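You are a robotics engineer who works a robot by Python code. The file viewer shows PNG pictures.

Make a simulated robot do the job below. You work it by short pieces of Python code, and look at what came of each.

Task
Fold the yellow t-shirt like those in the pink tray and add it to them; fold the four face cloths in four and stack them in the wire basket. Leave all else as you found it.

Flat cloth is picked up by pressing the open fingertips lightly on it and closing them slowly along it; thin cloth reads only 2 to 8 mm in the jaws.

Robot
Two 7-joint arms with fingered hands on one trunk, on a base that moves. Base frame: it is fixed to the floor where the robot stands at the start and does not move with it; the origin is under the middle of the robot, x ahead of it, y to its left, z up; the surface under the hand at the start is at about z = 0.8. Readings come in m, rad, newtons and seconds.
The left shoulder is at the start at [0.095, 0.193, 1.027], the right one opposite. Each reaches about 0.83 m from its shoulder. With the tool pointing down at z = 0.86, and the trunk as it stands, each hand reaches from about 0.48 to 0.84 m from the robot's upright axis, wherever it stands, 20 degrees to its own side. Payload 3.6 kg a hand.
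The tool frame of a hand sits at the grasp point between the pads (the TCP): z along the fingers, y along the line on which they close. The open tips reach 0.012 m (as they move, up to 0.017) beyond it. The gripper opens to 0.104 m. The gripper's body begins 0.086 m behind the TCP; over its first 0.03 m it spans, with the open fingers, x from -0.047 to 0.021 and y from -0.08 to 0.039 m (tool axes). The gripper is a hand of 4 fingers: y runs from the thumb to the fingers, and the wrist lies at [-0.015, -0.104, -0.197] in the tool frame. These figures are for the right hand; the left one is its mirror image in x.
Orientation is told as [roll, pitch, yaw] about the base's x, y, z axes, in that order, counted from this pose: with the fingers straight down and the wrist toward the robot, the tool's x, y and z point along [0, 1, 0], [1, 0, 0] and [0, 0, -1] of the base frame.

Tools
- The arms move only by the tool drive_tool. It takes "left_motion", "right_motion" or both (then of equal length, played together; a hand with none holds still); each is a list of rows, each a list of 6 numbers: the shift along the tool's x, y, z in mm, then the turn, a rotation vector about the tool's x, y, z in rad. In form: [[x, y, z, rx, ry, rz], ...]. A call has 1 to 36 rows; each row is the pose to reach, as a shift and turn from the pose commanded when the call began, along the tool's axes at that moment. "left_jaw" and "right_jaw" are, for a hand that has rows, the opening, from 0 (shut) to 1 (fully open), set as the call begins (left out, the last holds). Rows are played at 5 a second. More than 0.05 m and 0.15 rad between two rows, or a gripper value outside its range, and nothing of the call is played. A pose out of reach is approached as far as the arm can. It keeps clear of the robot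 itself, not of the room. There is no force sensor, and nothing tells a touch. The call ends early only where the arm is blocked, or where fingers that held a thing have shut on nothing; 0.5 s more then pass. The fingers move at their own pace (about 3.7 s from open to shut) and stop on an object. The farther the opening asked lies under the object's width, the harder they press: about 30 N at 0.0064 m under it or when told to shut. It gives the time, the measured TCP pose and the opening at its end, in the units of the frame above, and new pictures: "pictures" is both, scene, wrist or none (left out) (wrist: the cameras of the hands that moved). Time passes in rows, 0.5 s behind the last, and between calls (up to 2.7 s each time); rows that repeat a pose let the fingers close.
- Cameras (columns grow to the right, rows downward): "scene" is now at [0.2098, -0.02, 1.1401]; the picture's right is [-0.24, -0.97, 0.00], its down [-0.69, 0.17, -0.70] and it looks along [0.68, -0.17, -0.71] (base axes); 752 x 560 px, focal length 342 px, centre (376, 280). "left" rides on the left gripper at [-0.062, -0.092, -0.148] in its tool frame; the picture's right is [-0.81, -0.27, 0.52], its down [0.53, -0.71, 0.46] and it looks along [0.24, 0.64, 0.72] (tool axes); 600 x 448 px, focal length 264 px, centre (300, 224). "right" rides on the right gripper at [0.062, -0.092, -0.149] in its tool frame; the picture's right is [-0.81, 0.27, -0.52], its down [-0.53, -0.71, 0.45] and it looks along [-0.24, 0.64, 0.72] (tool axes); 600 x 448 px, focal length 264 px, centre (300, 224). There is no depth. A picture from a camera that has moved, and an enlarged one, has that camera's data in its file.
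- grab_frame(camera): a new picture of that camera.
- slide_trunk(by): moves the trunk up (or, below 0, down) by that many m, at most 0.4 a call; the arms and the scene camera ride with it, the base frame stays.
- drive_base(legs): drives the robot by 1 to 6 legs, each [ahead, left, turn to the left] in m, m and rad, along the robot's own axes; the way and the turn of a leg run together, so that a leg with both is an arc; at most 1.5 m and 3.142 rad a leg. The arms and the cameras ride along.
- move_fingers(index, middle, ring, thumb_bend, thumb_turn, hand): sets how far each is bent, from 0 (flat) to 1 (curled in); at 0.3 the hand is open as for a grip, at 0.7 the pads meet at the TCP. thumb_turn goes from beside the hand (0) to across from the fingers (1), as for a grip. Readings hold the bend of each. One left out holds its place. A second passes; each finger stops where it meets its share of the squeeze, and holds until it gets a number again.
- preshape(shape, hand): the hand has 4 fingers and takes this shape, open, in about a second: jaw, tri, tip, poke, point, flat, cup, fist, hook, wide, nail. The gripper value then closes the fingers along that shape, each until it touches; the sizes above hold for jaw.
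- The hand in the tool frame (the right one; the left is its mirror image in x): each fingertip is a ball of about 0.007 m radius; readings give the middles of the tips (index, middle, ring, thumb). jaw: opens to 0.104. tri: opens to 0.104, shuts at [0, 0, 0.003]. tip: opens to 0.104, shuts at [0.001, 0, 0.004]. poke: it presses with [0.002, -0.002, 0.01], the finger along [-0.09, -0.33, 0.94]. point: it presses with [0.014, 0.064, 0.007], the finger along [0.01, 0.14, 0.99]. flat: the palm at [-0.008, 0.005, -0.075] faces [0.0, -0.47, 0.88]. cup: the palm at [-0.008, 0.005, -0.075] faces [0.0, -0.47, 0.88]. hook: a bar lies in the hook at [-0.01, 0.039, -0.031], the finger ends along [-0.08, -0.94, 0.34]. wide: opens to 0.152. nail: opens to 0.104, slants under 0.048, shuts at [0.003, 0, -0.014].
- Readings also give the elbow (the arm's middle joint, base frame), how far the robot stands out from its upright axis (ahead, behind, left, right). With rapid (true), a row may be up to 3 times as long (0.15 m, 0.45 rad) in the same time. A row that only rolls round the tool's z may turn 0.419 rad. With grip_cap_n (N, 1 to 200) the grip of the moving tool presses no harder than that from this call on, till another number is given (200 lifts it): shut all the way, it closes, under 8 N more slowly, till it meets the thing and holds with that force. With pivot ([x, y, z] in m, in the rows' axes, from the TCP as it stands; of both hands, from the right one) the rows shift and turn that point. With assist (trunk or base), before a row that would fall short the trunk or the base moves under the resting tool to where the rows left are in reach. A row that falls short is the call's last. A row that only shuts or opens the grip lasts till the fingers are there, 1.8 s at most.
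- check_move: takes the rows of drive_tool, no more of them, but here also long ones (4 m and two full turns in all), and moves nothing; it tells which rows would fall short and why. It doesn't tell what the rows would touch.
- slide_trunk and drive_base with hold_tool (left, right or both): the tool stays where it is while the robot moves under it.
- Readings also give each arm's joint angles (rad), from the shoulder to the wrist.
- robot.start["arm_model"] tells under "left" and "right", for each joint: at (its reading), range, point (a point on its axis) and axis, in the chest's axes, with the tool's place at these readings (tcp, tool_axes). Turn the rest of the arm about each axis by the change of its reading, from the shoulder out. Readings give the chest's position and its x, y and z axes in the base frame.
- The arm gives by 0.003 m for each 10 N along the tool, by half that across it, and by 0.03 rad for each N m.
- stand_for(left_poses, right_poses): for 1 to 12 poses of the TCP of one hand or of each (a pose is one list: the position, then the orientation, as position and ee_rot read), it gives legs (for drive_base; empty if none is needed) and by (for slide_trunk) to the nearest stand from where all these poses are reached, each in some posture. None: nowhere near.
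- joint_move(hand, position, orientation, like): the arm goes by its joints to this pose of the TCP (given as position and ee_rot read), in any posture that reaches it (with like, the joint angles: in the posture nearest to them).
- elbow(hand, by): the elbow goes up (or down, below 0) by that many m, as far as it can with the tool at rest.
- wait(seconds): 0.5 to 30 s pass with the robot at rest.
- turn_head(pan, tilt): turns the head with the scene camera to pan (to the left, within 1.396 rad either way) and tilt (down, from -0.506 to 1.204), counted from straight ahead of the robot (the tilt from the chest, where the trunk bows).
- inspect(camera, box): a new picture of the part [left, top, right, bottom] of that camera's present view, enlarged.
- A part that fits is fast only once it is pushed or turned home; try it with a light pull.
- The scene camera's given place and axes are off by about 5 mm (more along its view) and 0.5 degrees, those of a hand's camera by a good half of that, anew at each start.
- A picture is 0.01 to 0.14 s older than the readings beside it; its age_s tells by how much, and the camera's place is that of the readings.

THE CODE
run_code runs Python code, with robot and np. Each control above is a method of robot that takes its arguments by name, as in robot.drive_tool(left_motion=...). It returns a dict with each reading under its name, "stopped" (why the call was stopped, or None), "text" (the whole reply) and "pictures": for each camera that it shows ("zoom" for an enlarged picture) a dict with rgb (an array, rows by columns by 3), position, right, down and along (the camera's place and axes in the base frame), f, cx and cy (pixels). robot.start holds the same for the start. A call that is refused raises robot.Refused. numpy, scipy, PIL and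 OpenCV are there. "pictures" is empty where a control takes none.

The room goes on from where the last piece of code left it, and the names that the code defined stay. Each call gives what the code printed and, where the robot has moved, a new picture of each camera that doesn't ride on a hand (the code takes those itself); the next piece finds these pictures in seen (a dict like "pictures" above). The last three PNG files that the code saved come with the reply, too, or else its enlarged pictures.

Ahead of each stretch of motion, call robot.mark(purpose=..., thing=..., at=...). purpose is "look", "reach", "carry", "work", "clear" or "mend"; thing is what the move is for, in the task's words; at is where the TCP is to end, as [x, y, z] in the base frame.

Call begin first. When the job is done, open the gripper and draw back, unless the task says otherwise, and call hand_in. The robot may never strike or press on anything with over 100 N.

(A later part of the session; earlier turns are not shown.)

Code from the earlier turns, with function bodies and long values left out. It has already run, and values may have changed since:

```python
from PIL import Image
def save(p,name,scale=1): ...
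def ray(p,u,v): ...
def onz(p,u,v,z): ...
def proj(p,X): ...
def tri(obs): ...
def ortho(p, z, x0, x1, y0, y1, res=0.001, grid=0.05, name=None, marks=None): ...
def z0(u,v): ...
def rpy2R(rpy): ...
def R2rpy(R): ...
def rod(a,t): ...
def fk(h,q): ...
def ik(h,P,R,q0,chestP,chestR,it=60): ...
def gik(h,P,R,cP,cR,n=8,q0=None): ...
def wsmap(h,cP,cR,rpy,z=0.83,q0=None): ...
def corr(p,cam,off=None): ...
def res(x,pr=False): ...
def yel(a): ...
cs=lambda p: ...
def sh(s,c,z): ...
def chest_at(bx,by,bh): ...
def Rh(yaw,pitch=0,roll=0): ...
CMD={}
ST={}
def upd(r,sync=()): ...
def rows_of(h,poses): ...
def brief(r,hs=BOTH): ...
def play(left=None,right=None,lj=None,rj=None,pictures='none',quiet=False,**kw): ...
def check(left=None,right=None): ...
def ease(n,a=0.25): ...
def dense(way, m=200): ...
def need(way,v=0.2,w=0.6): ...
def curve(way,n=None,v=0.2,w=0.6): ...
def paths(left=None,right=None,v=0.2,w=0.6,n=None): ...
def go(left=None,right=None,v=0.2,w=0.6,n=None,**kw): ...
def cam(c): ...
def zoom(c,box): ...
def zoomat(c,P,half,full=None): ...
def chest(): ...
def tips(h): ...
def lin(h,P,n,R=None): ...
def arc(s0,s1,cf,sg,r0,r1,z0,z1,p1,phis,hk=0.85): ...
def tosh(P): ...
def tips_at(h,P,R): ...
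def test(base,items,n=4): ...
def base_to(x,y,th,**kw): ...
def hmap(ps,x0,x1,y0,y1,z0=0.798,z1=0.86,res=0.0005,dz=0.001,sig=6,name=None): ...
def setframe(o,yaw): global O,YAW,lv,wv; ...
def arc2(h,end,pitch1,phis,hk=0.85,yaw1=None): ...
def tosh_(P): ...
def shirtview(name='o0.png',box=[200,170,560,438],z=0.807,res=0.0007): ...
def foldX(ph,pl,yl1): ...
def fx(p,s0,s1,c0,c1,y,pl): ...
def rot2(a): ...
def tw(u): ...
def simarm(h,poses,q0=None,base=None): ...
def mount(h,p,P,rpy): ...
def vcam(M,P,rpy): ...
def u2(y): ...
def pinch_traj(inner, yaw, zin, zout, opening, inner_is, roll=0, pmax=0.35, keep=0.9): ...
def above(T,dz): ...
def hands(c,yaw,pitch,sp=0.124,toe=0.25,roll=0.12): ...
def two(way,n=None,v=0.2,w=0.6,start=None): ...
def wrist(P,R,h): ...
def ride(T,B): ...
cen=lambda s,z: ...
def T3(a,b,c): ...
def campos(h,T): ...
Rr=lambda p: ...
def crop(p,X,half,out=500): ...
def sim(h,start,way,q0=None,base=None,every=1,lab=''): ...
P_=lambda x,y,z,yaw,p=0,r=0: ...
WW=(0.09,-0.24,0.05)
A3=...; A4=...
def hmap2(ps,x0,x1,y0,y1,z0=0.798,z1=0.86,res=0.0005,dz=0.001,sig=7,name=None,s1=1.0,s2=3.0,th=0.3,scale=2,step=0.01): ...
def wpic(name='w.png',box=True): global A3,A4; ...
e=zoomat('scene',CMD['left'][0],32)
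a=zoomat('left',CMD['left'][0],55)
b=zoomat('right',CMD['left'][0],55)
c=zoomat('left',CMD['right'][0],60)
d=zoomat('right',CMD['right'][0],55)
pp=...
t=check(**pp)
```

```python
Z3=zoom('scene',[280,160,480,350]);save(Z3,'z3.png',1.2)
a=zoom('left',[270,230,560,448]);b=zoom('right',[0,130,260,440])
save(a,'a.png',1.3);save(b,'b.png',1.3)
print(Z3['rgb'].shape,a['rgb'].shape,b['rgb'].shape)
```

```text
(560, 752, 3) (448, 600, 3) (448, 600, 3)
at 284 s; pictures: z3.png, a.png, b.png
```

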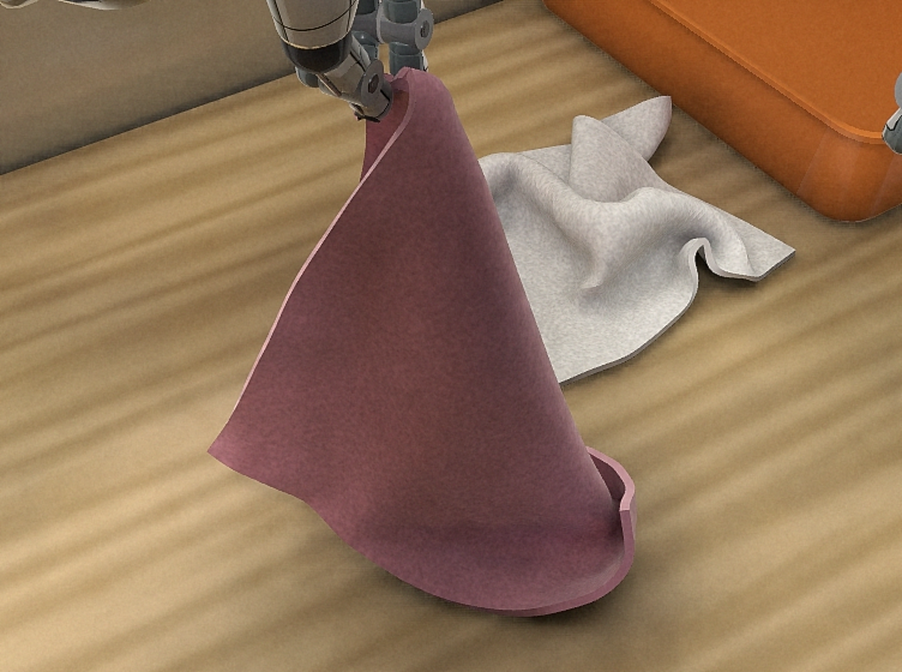

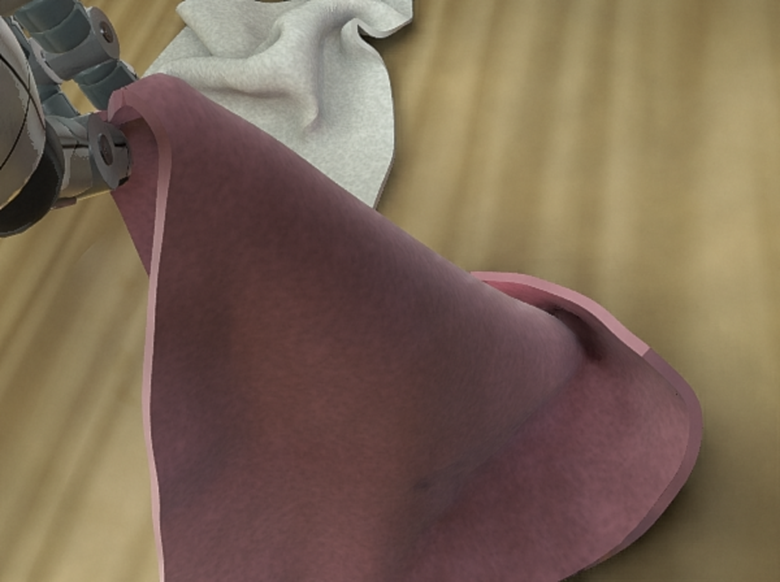

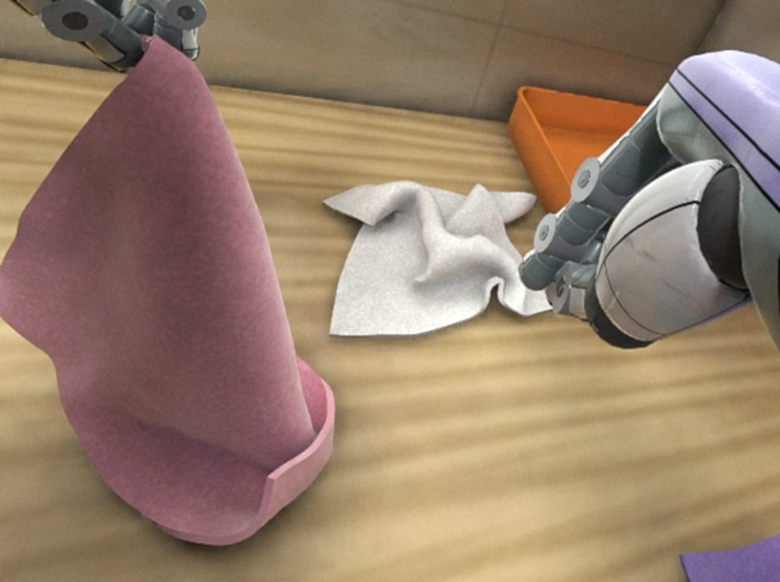

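```python
print('D',tri([(Z3,627/1.2,510/1.2),(a,646/1.3,350/1.3),(b,272/1.3,475/1.3)]))
def ray(p,u,v):
    d=np.array(p['along'])+np.array(p['right'])*(u-p['cx'])/p['f']+np.array(p['down'])*(v-p['cy'])/p['f'];return np.array(p['position']),d/np.linalg.norm(d)
def epi(p,u,v,q,zs):
    for z in zs:
        X=onz(p,u,v,z);print(X.round(3),proj(q,X).round(1))
epi(Z3,208/1.2,452/1.2,b,[0.81,0.83,0.85,0.87,0.89])
print(b['rgb'].shape, 'B guess in b',-3/1.3,290/1.3)
```

```text
D (array([ 0.5793852 , -0.50053894,  0.86268953]), [0.0006, 0.0004, 0.0002])
[ 0.738 -0.35   0.81 ] [ 46.7 218.6]
[ 0.721 -0.347  0.83 ] [ 27.9 219.1]
[ 0.704 -0.344  0.85 ] [  5.9 219.6]
[ 0.687 -0.342  0.87 ] [-20.1 220.2]
[ 0.67  -0.339  0.89 ] [-51.2 220.9]
(448, 600, 3) B guess in b -2.3076923076923075 223.07692307692307
at 284 s; pictures: none, as the robot has not moved
```

```python
robot.mark(purpose='mend',thing='pink face cloth',at=[0.675,-0.15,0.84])
base_to(*WW,hold_tool='left')
pp=paths(left=[P_(0.68,-0.29,0.965,-0.9,-0.3,-0.08),P_(0.68,-0.19,0.875,-0.95,-0.25,0),P_(0.675,-0.14,0.835,-0.95,-0.2,0)],right=[P_(0.52,-0.47,1.0,0.1,-0.1,0.2)],v=0.15,w=0.6)
print([el.round(3) for q,e,el in simarm('left',pp['left'])][-1])
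t=check(**pp)
if 'short' not in t:
    play(**pp,rj=0.35)
    wpic(box=False)
```

```text
base [0.0908, -0.2443, 0.051] None
left [0.6754, -0.4302, 1.0498] [-0.143, -0.299, -0.747] w 0.0 err mm [0. 0. 0.] q [1.9, 0.06, -1.34, 1.33, 1.06, -0.85, 0.56] el [0.456, -0.04, 1.156]
right [0.5914, -0.4456, 1.0503] [0.251, -0.302, -0.098] w 0.0 err mm [0. 0. 0.] q [1.52, 1.36, -0.99, 2.4, 0.75, -1.13, 1.34] el [0.265, -0.728, 1.161]
[0.367 0.137 1.07 ]
check: every row is in reach
left fingertips at the last pose, as now bent (base frame): [[0.673, -0.15, 0.831], [0.686, -0.138, 0.832], [0.698, -0.125, 0.834], [0.672, -0.134, 0.83]]
right fingertips at the last pose, as now bent (base frame): [[0.52, -0.462, 0.998], [0.537, -0.48, 0.996], [0.527, -0.497, 0.994], [0.52, -0.475, 0.998]]
left [0.6748, -0.1409, 0.8347] [0.002, -0.199, -0.949] w 0.0 err mm [-0.2 -0.9 -0.3] q [1.52, 0.67, -1.37, 1.4, 1.58, -0.6, -0.5] el [0.367, 0.136, 1.069]
right [0.5201, -0.471, 1.0001] [0.204, -0.101, 0.096] w 0.0374 err mm [ 0.1 -1.   0.1] q [1.43, 1.61, -1.04, 2.44, 1.03, -0.89, 1.05] el [0.201, -0.744, 1.196]
["left joints allow a turn about the tool's z of: [1.222, 0.0]", "right joints allow a turn about the tool's z of: [1.92, -3.84]"]
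at 292 s; pictures: scene, w.png
```

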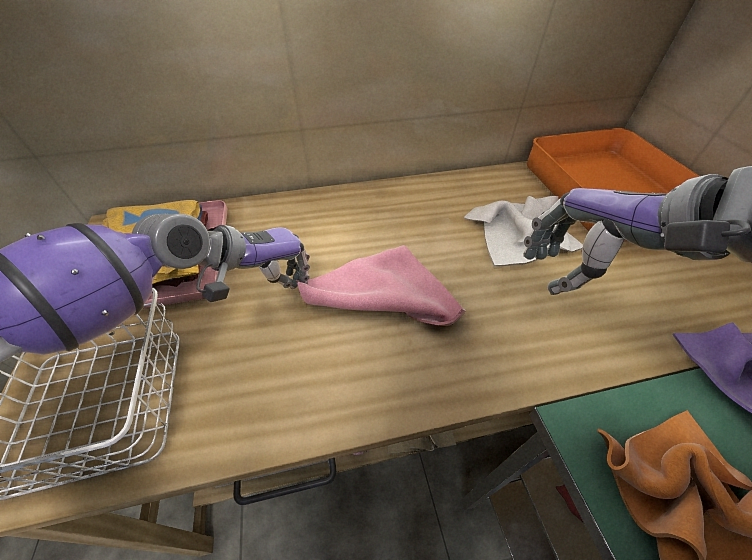

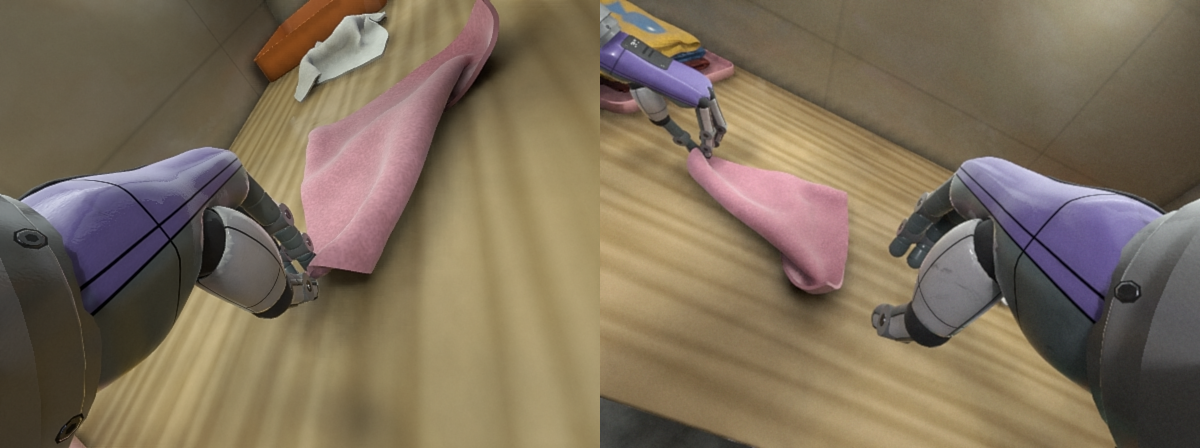

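```python
Z3=zoom('scene',[280,215,480,350]);save(Z3,'z3.png',1.3)
a=zoom('left',[270,0,560,290]);b=zoom('right',[70,130,280,310])
save(a,'a.png',1.3);save(b,'b.png',1.3)
```

```text
at 292 s; pictures: z3.png, a.png, b.png
```

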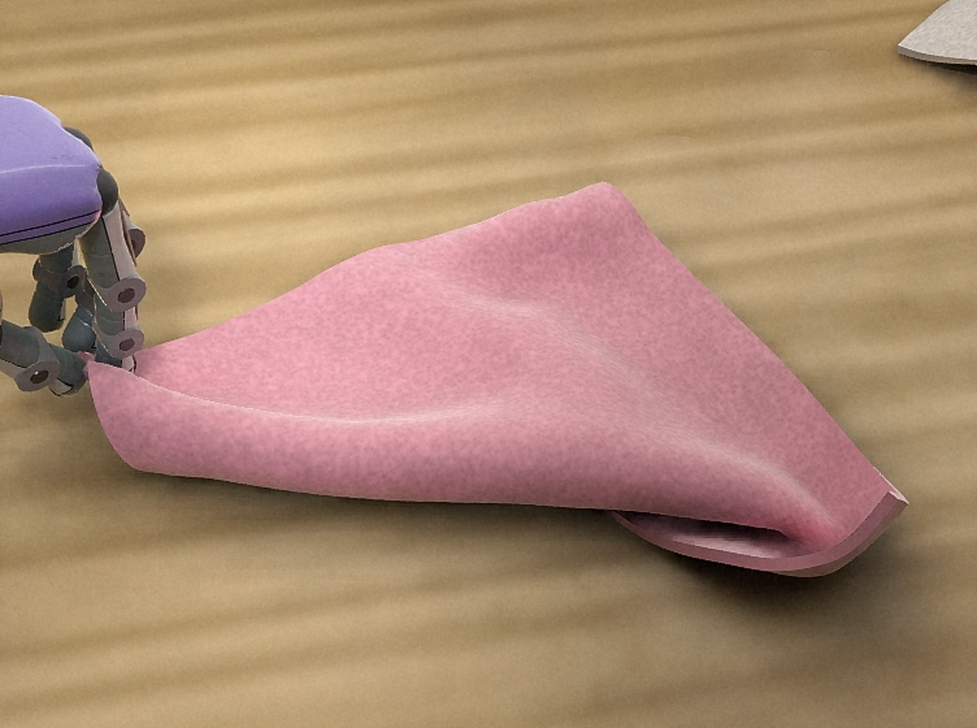

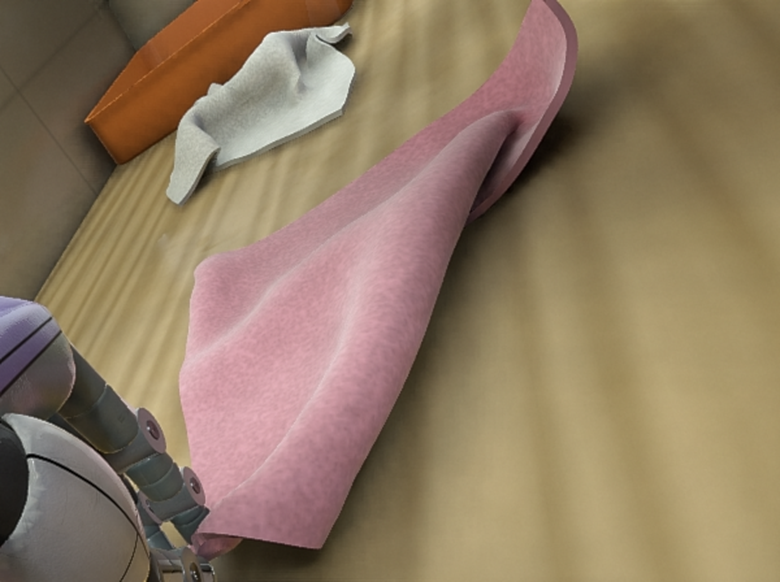

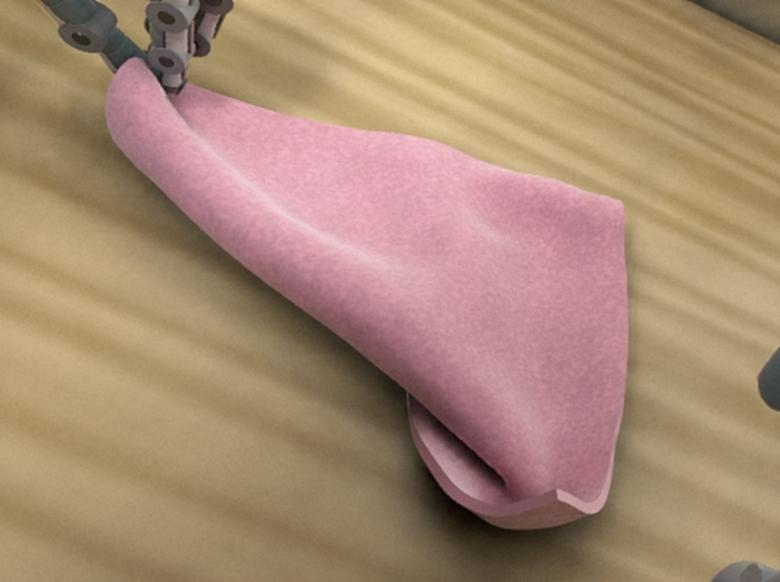

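```python
Cc,e=tri([(Z3,603/1.3,183/1.3),(a,203/1.3,261/1.3),(b,622/1.3,203/1.3)]);print('C',Cc,e)
Dd,e=tri([(Z3,897/1.3,489/1.3),(b,557/1.3,490/1.3)]);print('D',Dd,e)
print(np.linalg.norm(Cc-CMD['left'][0]),np.linalg.norm(Cc-Dd))
c1=zoomat('scene',Cc,32);c2=zoomat('left',Cc,30);c3=zoomat('right',Cc,28)
Image.fromarray(np.hstack([c1['rgb'][56:504,76:676],c2['rgb'],c3['rgb']])).save('c.png')
_=hmap2([Z3,b,a],0.56,0.84,-0.48,-0.12,res=0.0007,z1=0.88,scale=1,step=0.021,name='h.png')
```

```text
C [ 0.75952468 -0.34898674  0.82193451] [0.0022, 0.0018, 0.0011]
D [ 0.57212829 -0.41452115  0.85650332] [0.0007, 0.0007]
0.22581095455675915 0.20151220119973617
at 292 s; pictures: c.png, h.png
```

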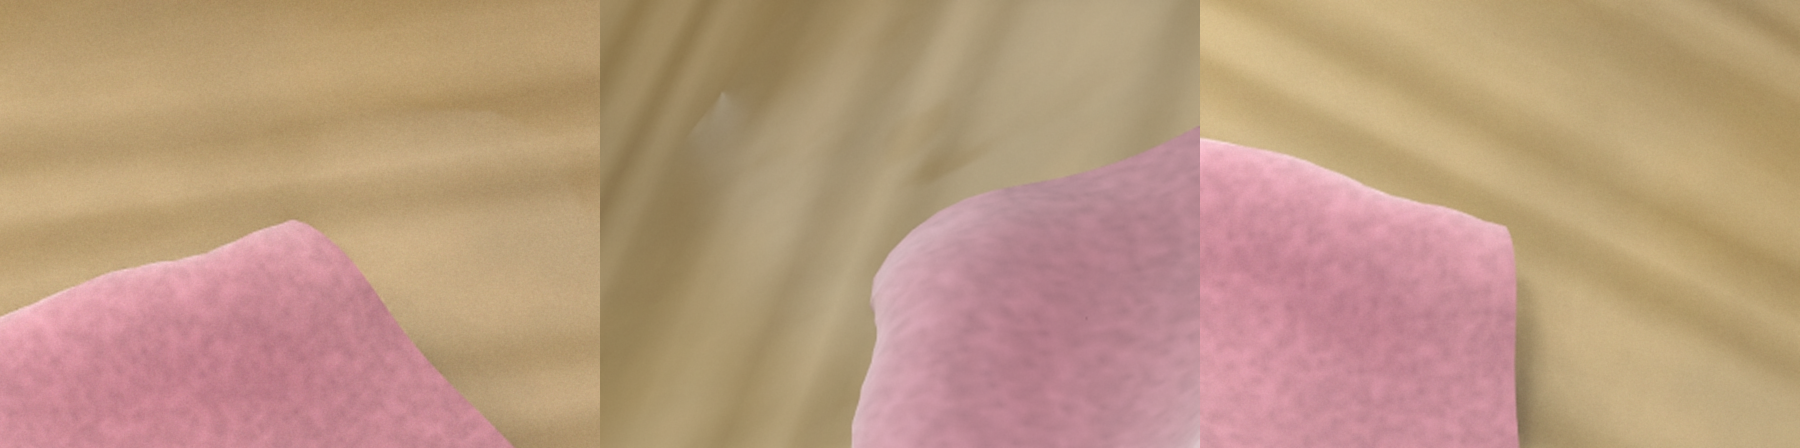

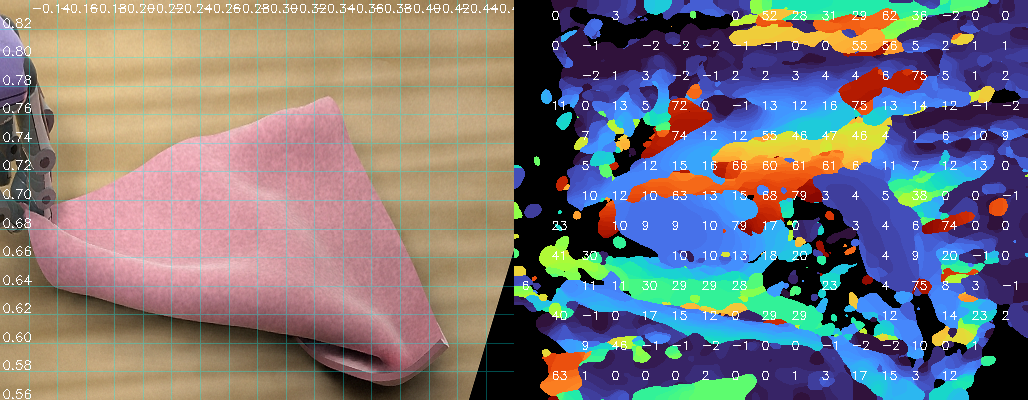

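```python
TR=pinch_traj([0.737,-0.341],0.4,0.8098,0.8072,0.32,'thumb',roll=0.03)
pp=paths(right=[P_(0.68,-0.39,0.93,0.35,-0.05,0.1),above(TR[0],0.055)],v=0.22)
robot.mark(purpose='mend',thing='corner of the pink face cloth',at=TR[0][0].round(3).tolist())
play(**pp,rj=0.32)
c1=zoomat('right',Cc,60);c2=zoomat('left',Cc,40)
Image.fromarray(np.hstack([c2['rgb'],c1['rgb']])).save('c.png')
```

```text
right [0.7588, -0.3322, 0.8673] [0.03, 0.061, 0.403] w 0.0328 err mm [-0.2 -0.4  0.1] q [1.62, 0.5, -1.22, 1.17, 1.04, -0.99, 0.31] el [0.439, -0.543, 1.085]
["right joints allow a turn about the tool's z of: [1.571, -0.698]"]
at 294 s; pictures: scene, c.png
```

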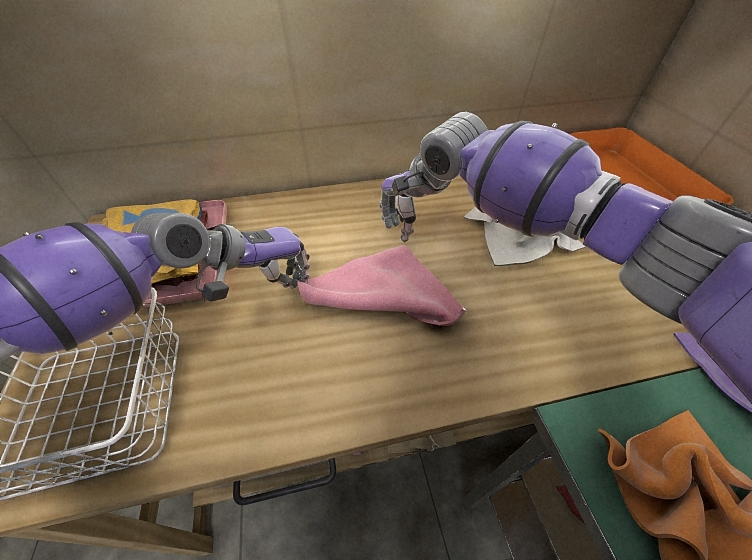

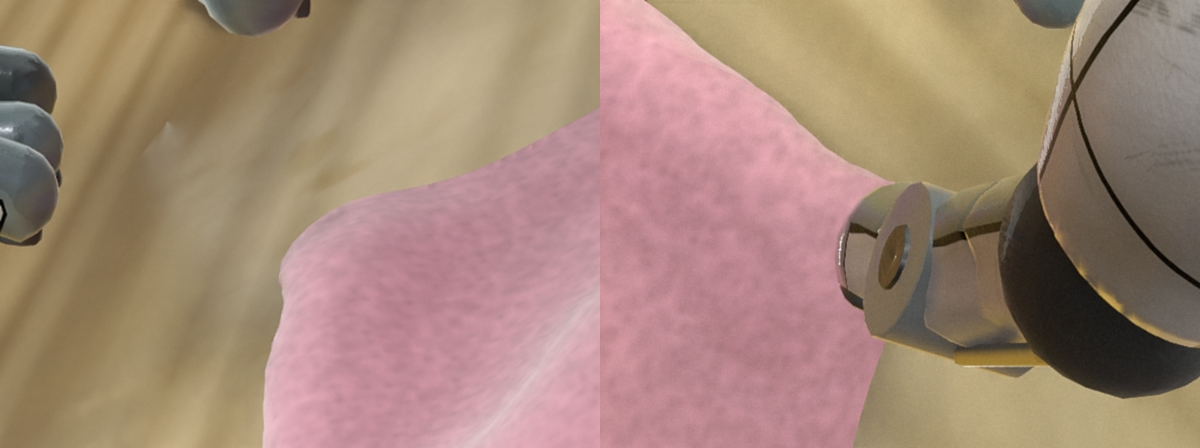

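```python
play(right=curve([CMD['right'],TR[0]],4),quiet=True)
play(right=TR+[TR[-1]]*3,rj=0,grip_cap_n=30)
c0=zoomat('left',CMD['right'][0],40);d0=zoomat('right',CMD['right'][0],55)
print(ST['right_fingertips'])
play(right=lin('right',CMD['right'][0]+[-0.005,0,0.03],3))
c1=zoomat('left',CMD['right'][0],40);d1=zoomat('right',CMD['right'][0],55)
Image.fromarray(np.vstack([np.hstack([c0['rgb'],d0['rgb']]),np.hstack([c1['rgb'],d1['rgb']])])).save('c.png')
print(ST['right_fingertips'])
```

```text
["right joints allow a turn about the tool's z of: [1.396, -0.698]"]
right [0.7461, -0.3377, 0.8128] [0.03, 0.161, 0.4] w 0.0 err mm [-0.2 -0.5  0.7] q [1.57, 0.43, -1.23, 1.03, 1.06, -0.98, 0.24] el [0.438, -0.524, 1.066]
["right joints allow a turn about the tool's z of: [1.396, -0.524]"]
[[0.0069, 0.0031, 0.0043], [-0.0119, -0.0001, 0.0033], [-0.0269, -0.0004, -0.0001], [-0.0004, -0.0125, 0.003]]
right [0.7408, -0.3379, 0.8423] [0.028, 0.161, 0.4] w 0.0 err mm [-0.5 -0.7  0.2] q [1.61, 0.48, -1.25, 1.13, 1.08, -1.04, 0.3] el [0.439, -0.538, 1.081]
["right joints allow a turn about the tool's z of: [1.396, -0.698]"]
[[0.0069, 0.0031, 0.0043], [-0.0119, -0.0001, 0.0033], [-0.0269, -0.0004, -0.0001], [-0.0004, -0.0125, 0.003]]
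at 300 s; pictures: scene, c.png
```

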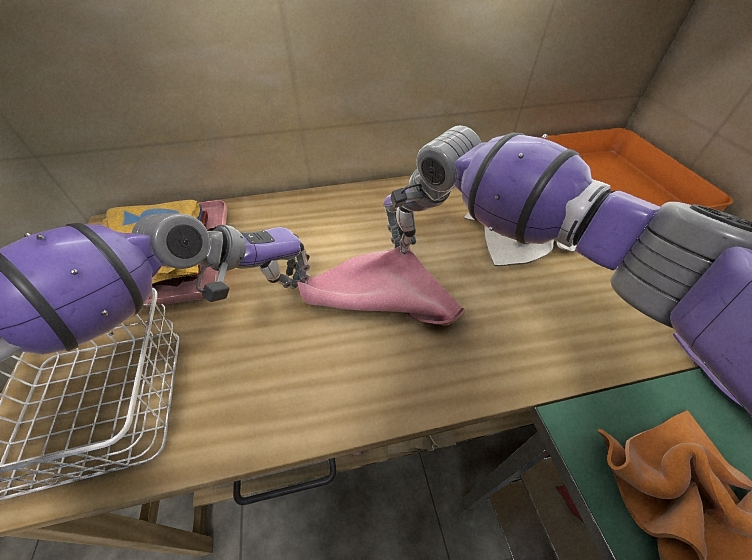

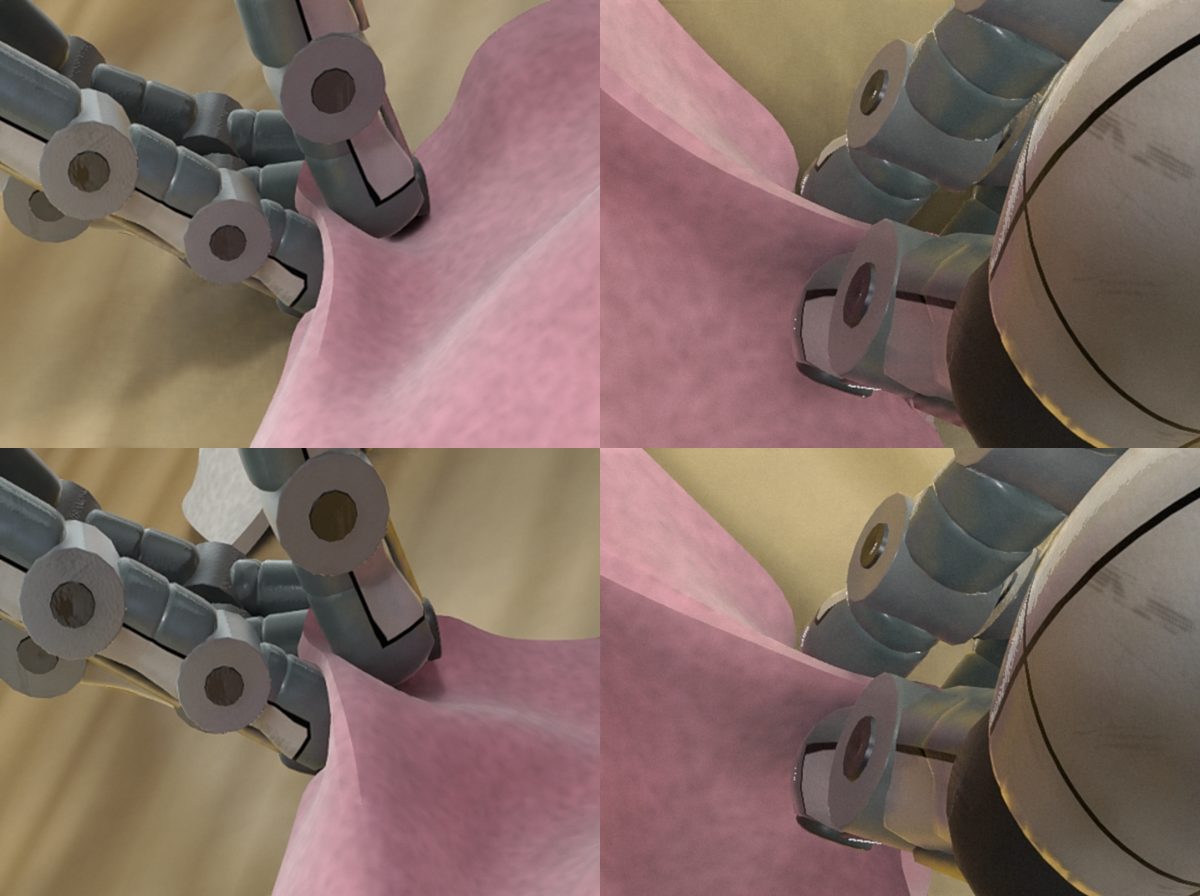

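```python
pp=paths(left=[P_(0.672,-0.148,0.95,-1.05,-0.25,0.25),P_(0.675,-0.16,1.085,-1.05,-0.3,0.45)],right=[P_(0.705,-0.353,0.96,0.35,-0.1,0.06),P_(0.68,-0.372,1.085,0.25,-0.35,0.1)],v=0.15,w=0.6)
print([round(np.linalg.norm(a[0]-b[0]),3) for a,b in zip(pp['left'],pp['right'])])
t=check(**pp)
if 'short' not in t:
    robot.mark(purpose='carry',thing='pink face cloth',at=[0.675,-0.16,1.085])
    play(**pp,grip_cap_n=30)
    wpic(box=False)
    Z3=zoomat('scene',[0.68,-0.265,0.96],130);save(Z3,'z3.png',1.2)
```

```text
[np.float64(0.208), np.float64(0.207), np.float64(0.207), np.float64(0.207), np.float64(0.207), np.float64(0.207), np.float64(0.208), np.float64(0.209), np.float64(0.211), np.float64(0.212), np.float64(0.212)]
check: every row is in reach
left fingertips at the last pose, as now bent (base frame): [[0.675, -0.17, 1.079], [0.687, -0.158, 1.087], [0.695, -0.145, 1.096], [0.674, -0.152, 1.08]]
right fingertips at the last pose, as now bent (base frame): [[0.682, -0.365, 1.083], [0.684, -0.384, 1.081], [0.688, -0.399, 1.082], [0.67, -0.374, 1.078]]
left [0.6748, -0.1611, 1.0848] [0.443, -0.3, -1.052] w 0.0 err mm [-0.2 -1.1 -0.2] q [1.9, 0.79, -1.28, 1.91, 1.08, -0.85, 0.04] el [0.372, 0.167, 1.168]
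right [0.6794, -0.3725, 1.085] [0.098, -0.342, 0.253] w 0.0 err mm [-0.6 -0.5  0. ] q [1.7, 0.98, -1.01, 2.03, 0.89, -1.13, 0.84] el [0.367, -0.667, 1.14]
["left joints allow a turn about the tool's z of: [3.142, -2.618]", "right joints allow a turn about the tool's z of: [2.269, -3.491]"]
at 303 s; pictures: scene, w.png, z3.png
```

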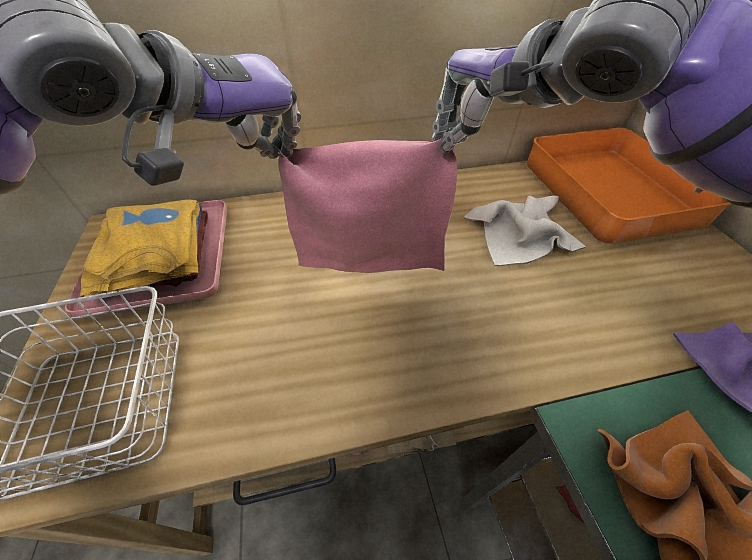

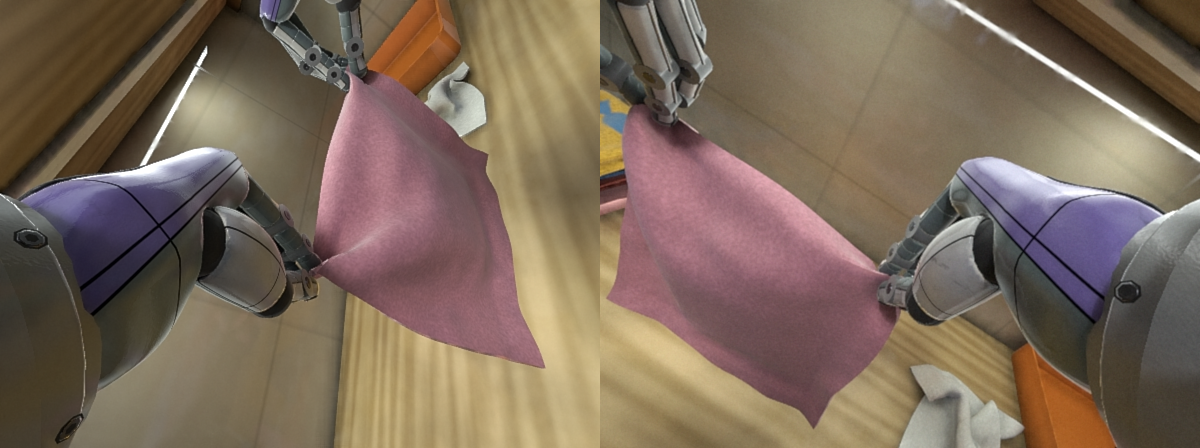

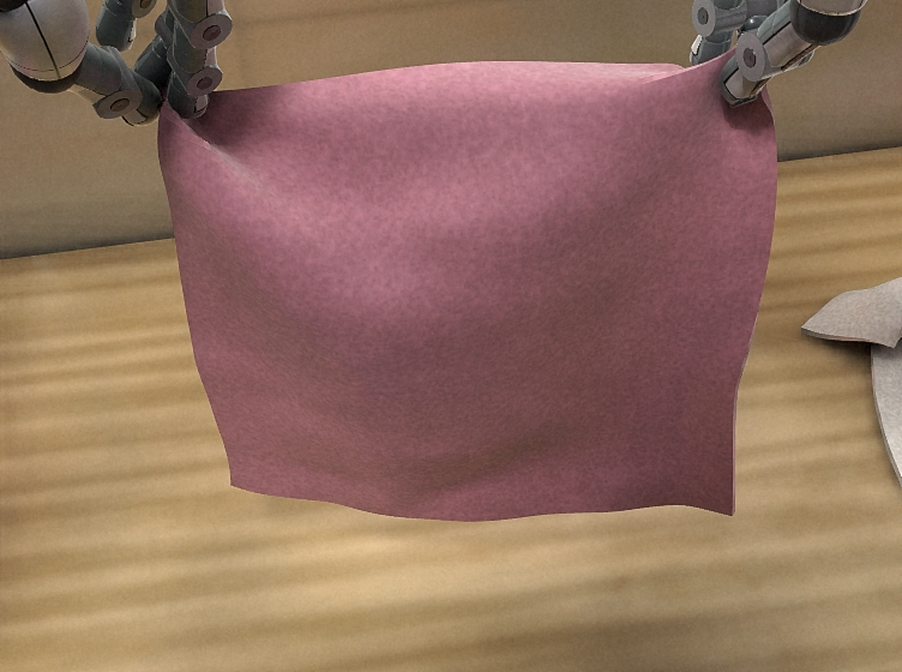

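```python
Bl,e=tri([(Z3,231/1.2,486/1.2),(A3,545,367),(A4,7,299)]);print(Bl,e)
Br,e=tri([(Z3,734/1.2,516/1.2),(A3,488,154),(A4,213,429)]);print(Br,e)
print(np.linalg.norm(Bl-Br),np.linalg.norm(Bl-CMD['left'][0]),np.linalg.norm(Br-CMD['right'][0]))
a=zoomat('left',CMD['right'][0],45);b=zoomat('right',CMD['left'][0],45)
Image.fromarray(np.hstack([a['rgb'],b['rgb']])).save('c.png')
```

```text
[ 0.64380358 -0.15718964  0.89033056] [0.0157, 0.0138, 0.0105]
[ 0.67652781 -0.40785258  0.845068  ] [0.0101, 0.0082, 0.005]
0.2568102085223544 0.19717328571393303 0.24262075212334097
at 305 s; pictures: c.png
```

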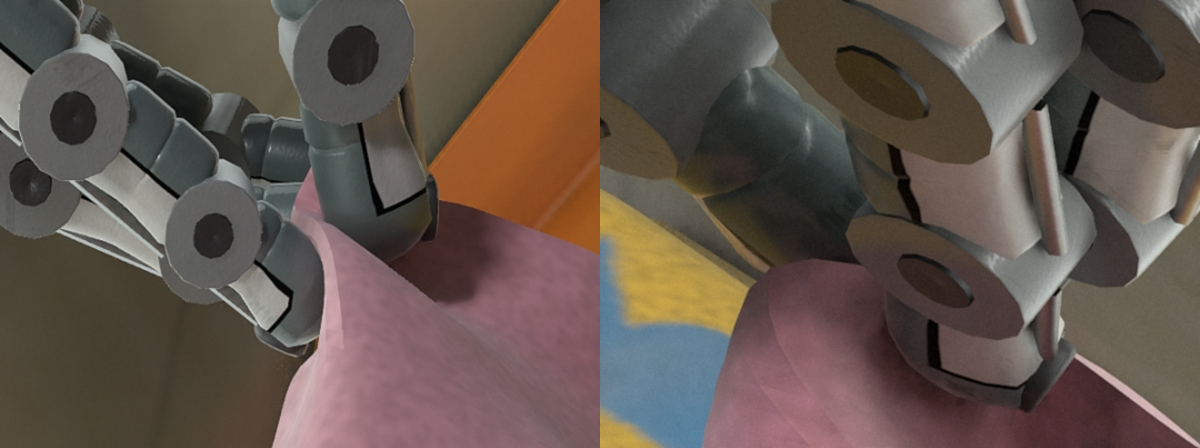

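```python
wpic(box=False)
Z3=zoomat('scene',[0.68,-0.265,0.96],130);save(Z3,'z3.png',1.2)
```

```text
at 305 s; pictures: w.png, z3.png
```

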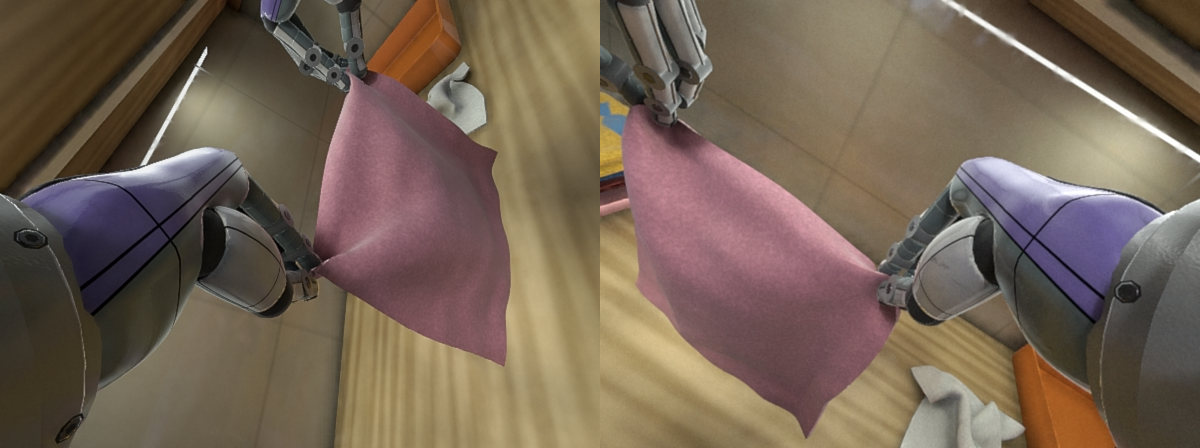

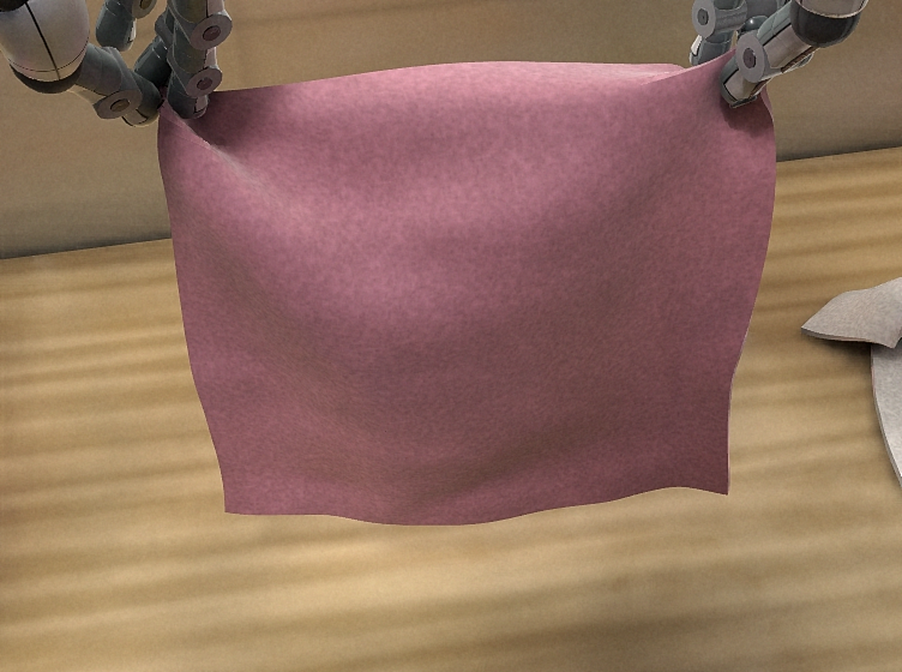

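```python
yl,yr=-0.157,-0.377
def LR(x,z,lp,lr,rp,ly=-1.1,ry=0.2,dy=0): return (P_(x,yl+dy,z,ly,lp,lr),P_(x,yr-dy,z,ry,rp,0.1))
W=two([LR(0.715,1.047,-0.3,0.45,-0.35),LR(0.665,0.997,-0.3,0.5,-0.35),LR(0.595,0.945,-0.3,0.45,-0.3),LR(0.555,0.915,-0.25,0.35,-0.15)],v=0.12)
t=check(**W)
print([el.round(3) for q,e,el in simarm('left',W['left'])][-1],campos('left',W['left'][-1]),wrist(*W['left'][-1],'left'))
if 'short' not in t:
    robot.mark(purpose='work',thing='pink face cloth',at=[0.555,yl,0.915])
    play(**W)
    wpic(box=False)
    Z3=zoomat('scene',[0.62,-0.265,0.84],130);save(Z3,'z3.png',1.2)
```

```text
check: every row is in reach
left fingertips at the last pose, as now bent (base frame): [[0.554, -0.167, 0.91], [0.564, -0.156, 0.915], [0.578, -0.144, 0.923], [0.553, -0.15, 0.911]]
right fingertips at the last pose, as now bent (base frame): [[0.559, -0.369, 0.911], [0.558, -0.387, 0.91], [0.561, -0.404, 0.912], [0.545, -0.377, 0.911]]
[0.302 0.205 1.091] [ 0.40421775 -0.10102891  1.00634523] [ 0.44030382 -0.04950834  1.07355703]
left [0.5545, -0.158, 0.915] [0.346, -0.255, -1.098] w 0.0 err mm [-0.5 -1.   0. ] q [1.46, 0.98, -1.34, 2.23, 0.65, -0.71, 0.23] el [0.301, 0.204, 1.089]
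right [0.5549, -0.3779, 0.9149] [0.101, -0.15, 0.201] w 0.0 err mm [-0.1 -0.9 -0.1] q [1.28, 1.13, -1.12, 2.35, 0.52, -1.13, 1.17] el [0.302, -0.697, 1.093]
["left joints allow a turn about the tool's z of: [4.363, -2.618]", "right joints allow a turn about the tool's z of: [1.745, -4.014]"]
at 308 s; pictures: scene, w.png, z3.png
```

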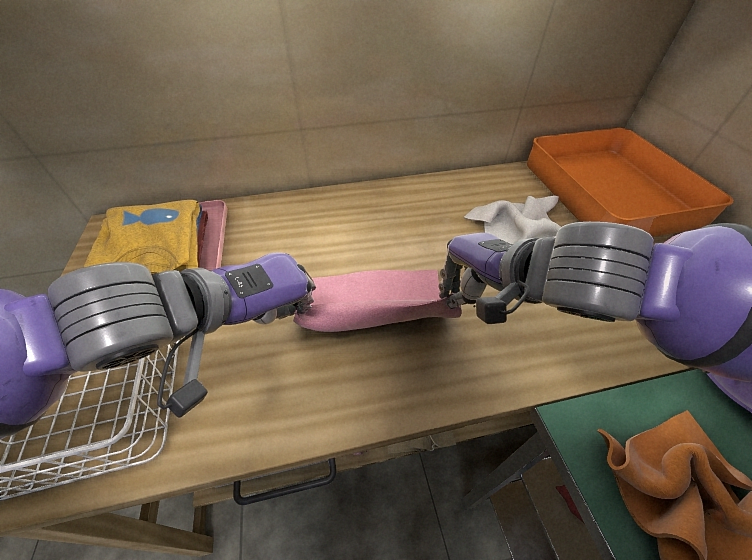

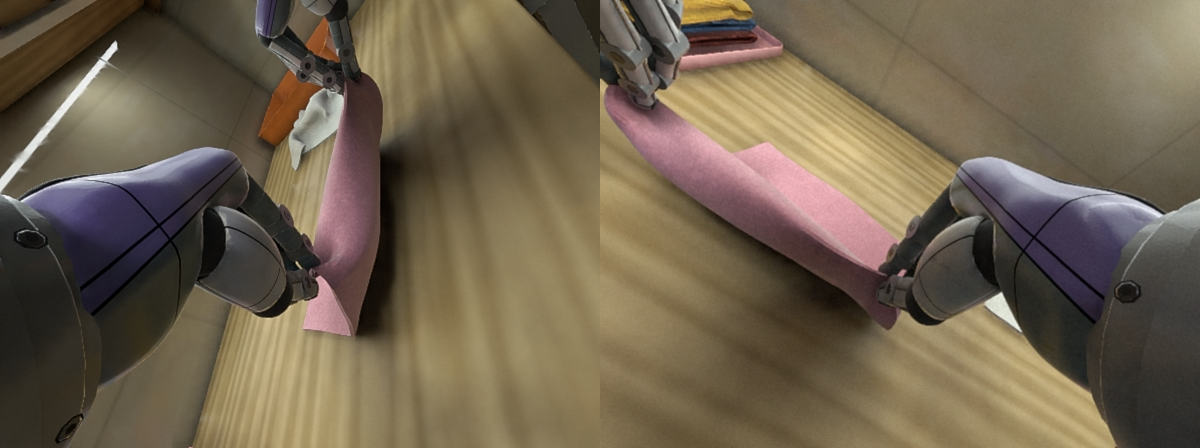

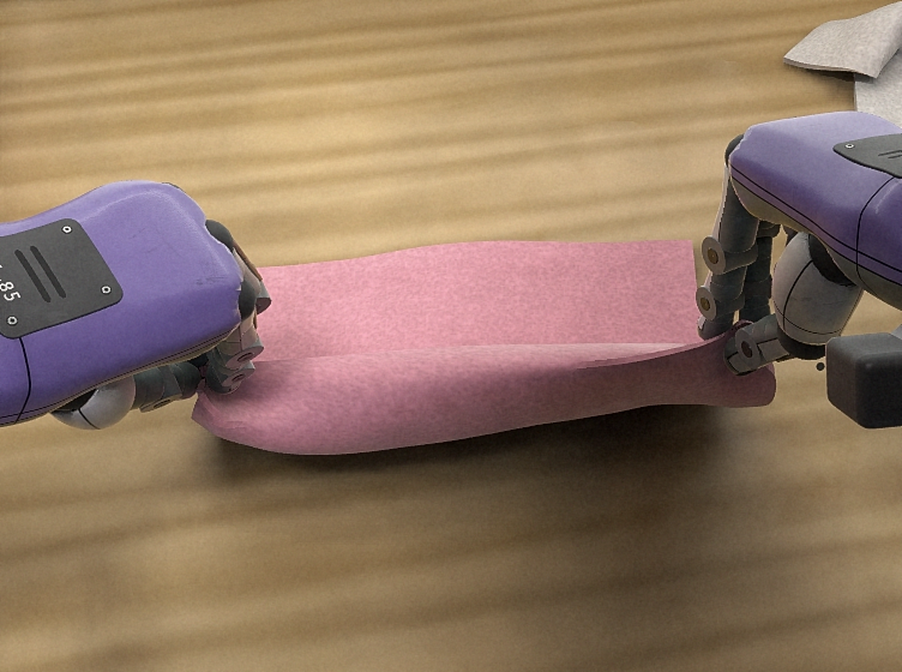

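```python
print('FL',tri([(A3,304,329),(A4,168,142)]),onz(A3,304,329,0.806),onz(A4,168,142,0.806))
print('FR',onz(Z3,692/1.2,240/1.2,0.806), [onz(Z3,u/1.2,v/1.2,0.806).round(3) for u,v in[(265,268),(380,254),(500,240),(600,242),(696,300)]])
print([onz(A3,u,v,0.806).round(3) for u,v in[(330,333),(352,335)]])
print([onz(A4,u,v,0.806).round(3) for u,v in[(135,152)]])
```

```text
FL (array([ 0.70591987, -0.14771054,  0.80462935]), [0.0008, 0.0008]) [ 0.70256884 -0.1474331   0.806     ] [ 0.70550516 -0.14819865  0.806     ]
FR [ 0.70282069 -0.40680155  0.806     ] [array([ 0.705, -0.167,  0.806]), array([ 0.709, -0.231,  0.806]), array([ 0.713, -0.299,  0.806]), array([ 0.706, -0.355,  0.806]), array([ 0.659, -0.4  ,  0.806])]
[array([ 0.651, -0.144,  0.806]), array([ 0.617, -0.143,  0.806])]
[array([ 0.655, -0.145,  0.806])]
at 308 s; pictures: none, as the robot has not moved
```

```python
W=paths(left=[P_(0.625,-0.161,0.897,-1.2,-0.22,0.15),P_(0.670,-0.163,0.857,-1.35,-0.18,-0.05),P_(0.688,-0.164,0.823,-1.45,-0.15,-0.12)],
        right=[P_(0.618,-0.382,0.893,0.12,0.1,0.1),P_(0.658,-0.386,0.855,0.05,0.25,0.08),P_(0.673,-0.387,0.823,0.0,0.3,0.05)],v=0.1)
t=check(**W)
if 'short' not in t:
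    robot.mark(purpose='work',thing='pink face cloth',at=[0.688,-0.164,0.823])
    play(**W)
    wpic(box=False)
    Z3=zoomat('scene',[0.64,-0.275,0.82],110);save(Z3,'z3.png',1.2)
```

```text
check: every row is in reach
left fingertips at the last pose, as now bent (base frame): [[0.681, -0.172, 0.82], [0.696, -0.168, 0.818], [0.715, -0.162, 0.818], [0.688, -0.157, 0.82]]
right fingertips at the last pose, as now bent (base frame): [[0.675, -0.381, 0.817], [0.672, -0.398, 0.818], [0.672, -0.415, 0.822], [0.662, -0.387, 0.823]]
left [0.6878, -0.1654, 0.8231] [-0.119, -0.15, -1.454] w 0.0 err mm [-0.2 -1.4  0.1] q [1.64, 0.19, -1.29, 0.46, 2.06, -1.26, -1.46] el [0.434, 0.0, 1.081]
right [0.6724, -0.3872, 0.8229] [0.049, 0.3, 0.002] w 0.0 err mm [-0.6 -0.2 -0.1] q [1.48, 0.66, -1.19, 1.44, 0.93, -1.26, 0.82] el [0.404, -0.59, 1.063]
["left joints allow a turn about the tool's z of: [0.0, -0.698]", "right joints allow a turn about the tool's z of: [1.571, -1.396]"]
at 311 s; pictures: scene, w.png, z3.png
```

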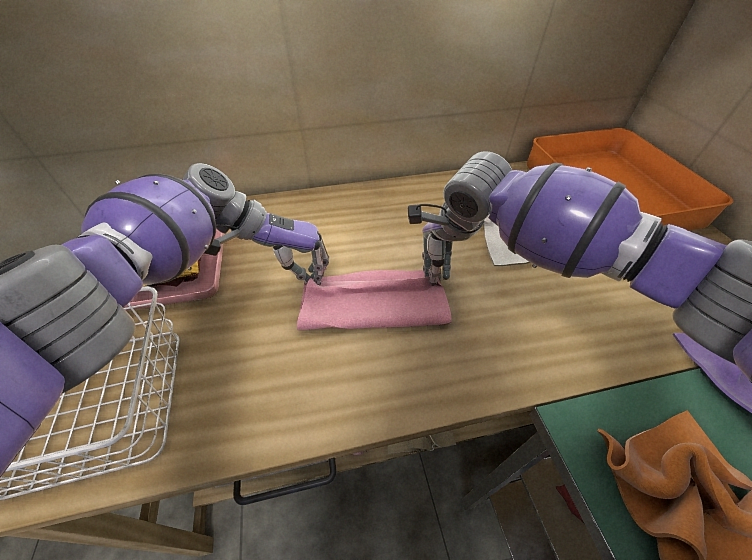

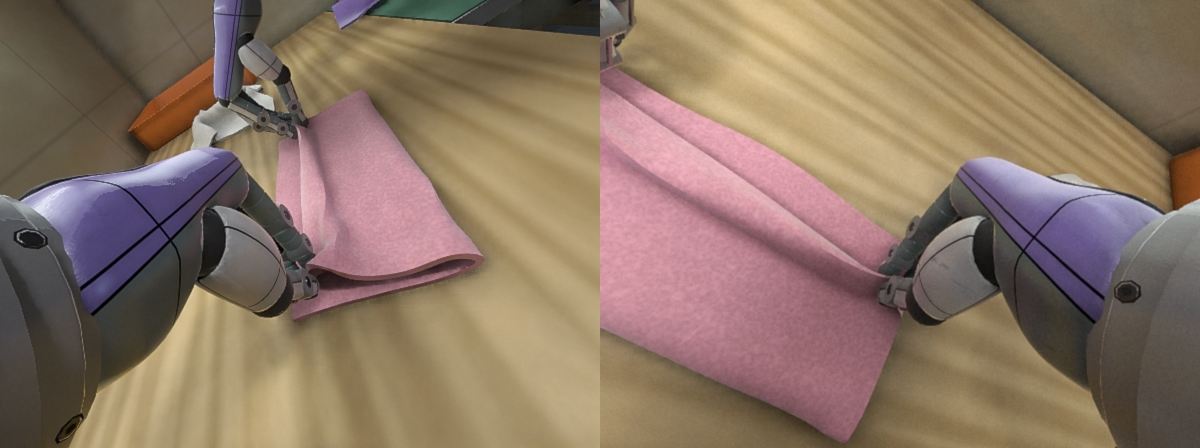

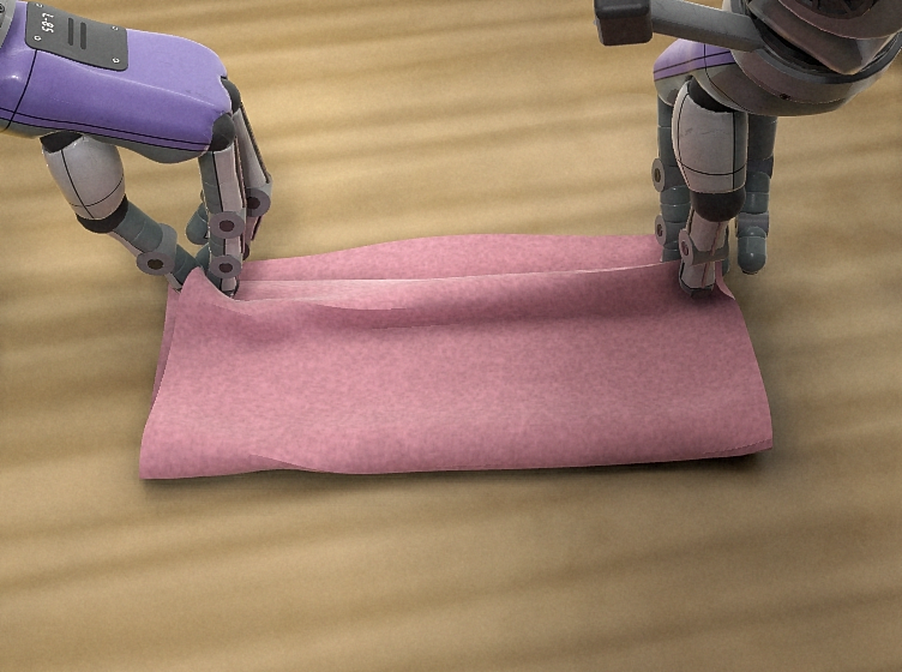

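```python
n=7
PL=lin('left',[0.690,-0.143,0.826],n,Rh(-1.4,-0.1,0.0));PRr=lin('right',[0.700,-0.388,0.826],n,Rh(0,0.08,0.05))
PL=[PL[0]]+PL;PRr=[PRr[0]]+PRr
PL2=curve([PL[-1],P_(0.688,-0.128,0.835,-1.4,-0.05,0.0),P_(0.66,-0.115,0.89,-1.45,0,0.0),P_(0.635,-0.12,0.90,-1.5,0,0)],9)
PR2=curve([PRr[-1],P_(0.722,-0.39,0.835,0,0.0,0.05),P_(0.70,-0.42,0.90,0.05,0,0.1),P_(0.65,-0.45,0.93,0.1,0,0.15)],9)
t=check(left=PL+PL2,right=PRr+PR2)
if 'short' not in t:
    robot.mark(purpose='clear',thing='pink face cloth',at=[0.635,-0.12,0.9])
    play(left=PL+PL2,right=PRr+PR2,lj=0.33,rj=0.33)
    wpic(box=False)
    Z3=zoomat('scene',[0.64,-0.275,0.82],110);save(Z3,'z3.png',1.2)
    ortho(Z3,0.81,0.54,0.75,-0.44,-0.11,res=0.0004,name='o.png')
```

```text
check: every row is in reach
left fingertips at the last pose, as now bent (base frame): [[0.629, -0.128, 0.895], [0.643, -0.123, 0.896], [0.663, -0.119, 0.899], [0.635, -0.113, 0.898]]
right fingertips at the last pose, as now bent (base frame): [[0.653, -0.443, 0.926], [0.652, -0.46, 0.924], [0.653, -0.477, 0.926], [0.639, -0.451, 0.927]]
left [0.6351, -0.1208, 0.9004] [0.003, 0.002, -1.501] w 0.0355 err mm [ 0.1 -0.8  0.4] q [1.78, 0.65, -1.45, 1.34, 1.92, -1.1, -1.02] el [0.394, 0.131, 1.127]
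right [0.6491, -0.4503, 0.9301] [0.15, 0.002, 0.101] w 0.0351 err mm [-0.9 -0.3  0.1] q [1.48, 1.09, -1.09, 1.9, 0.99, -1.05, 0.82] el [0.327, -0.689, 1.114]
["left joints allow a turn about the tool's z of: [1.222, -3.84]", "right joints allow a turn about the tool's z of: [2.618, -3.142]"]
at 315 s; pictures: scene, w.png, z3.png, o.png
```

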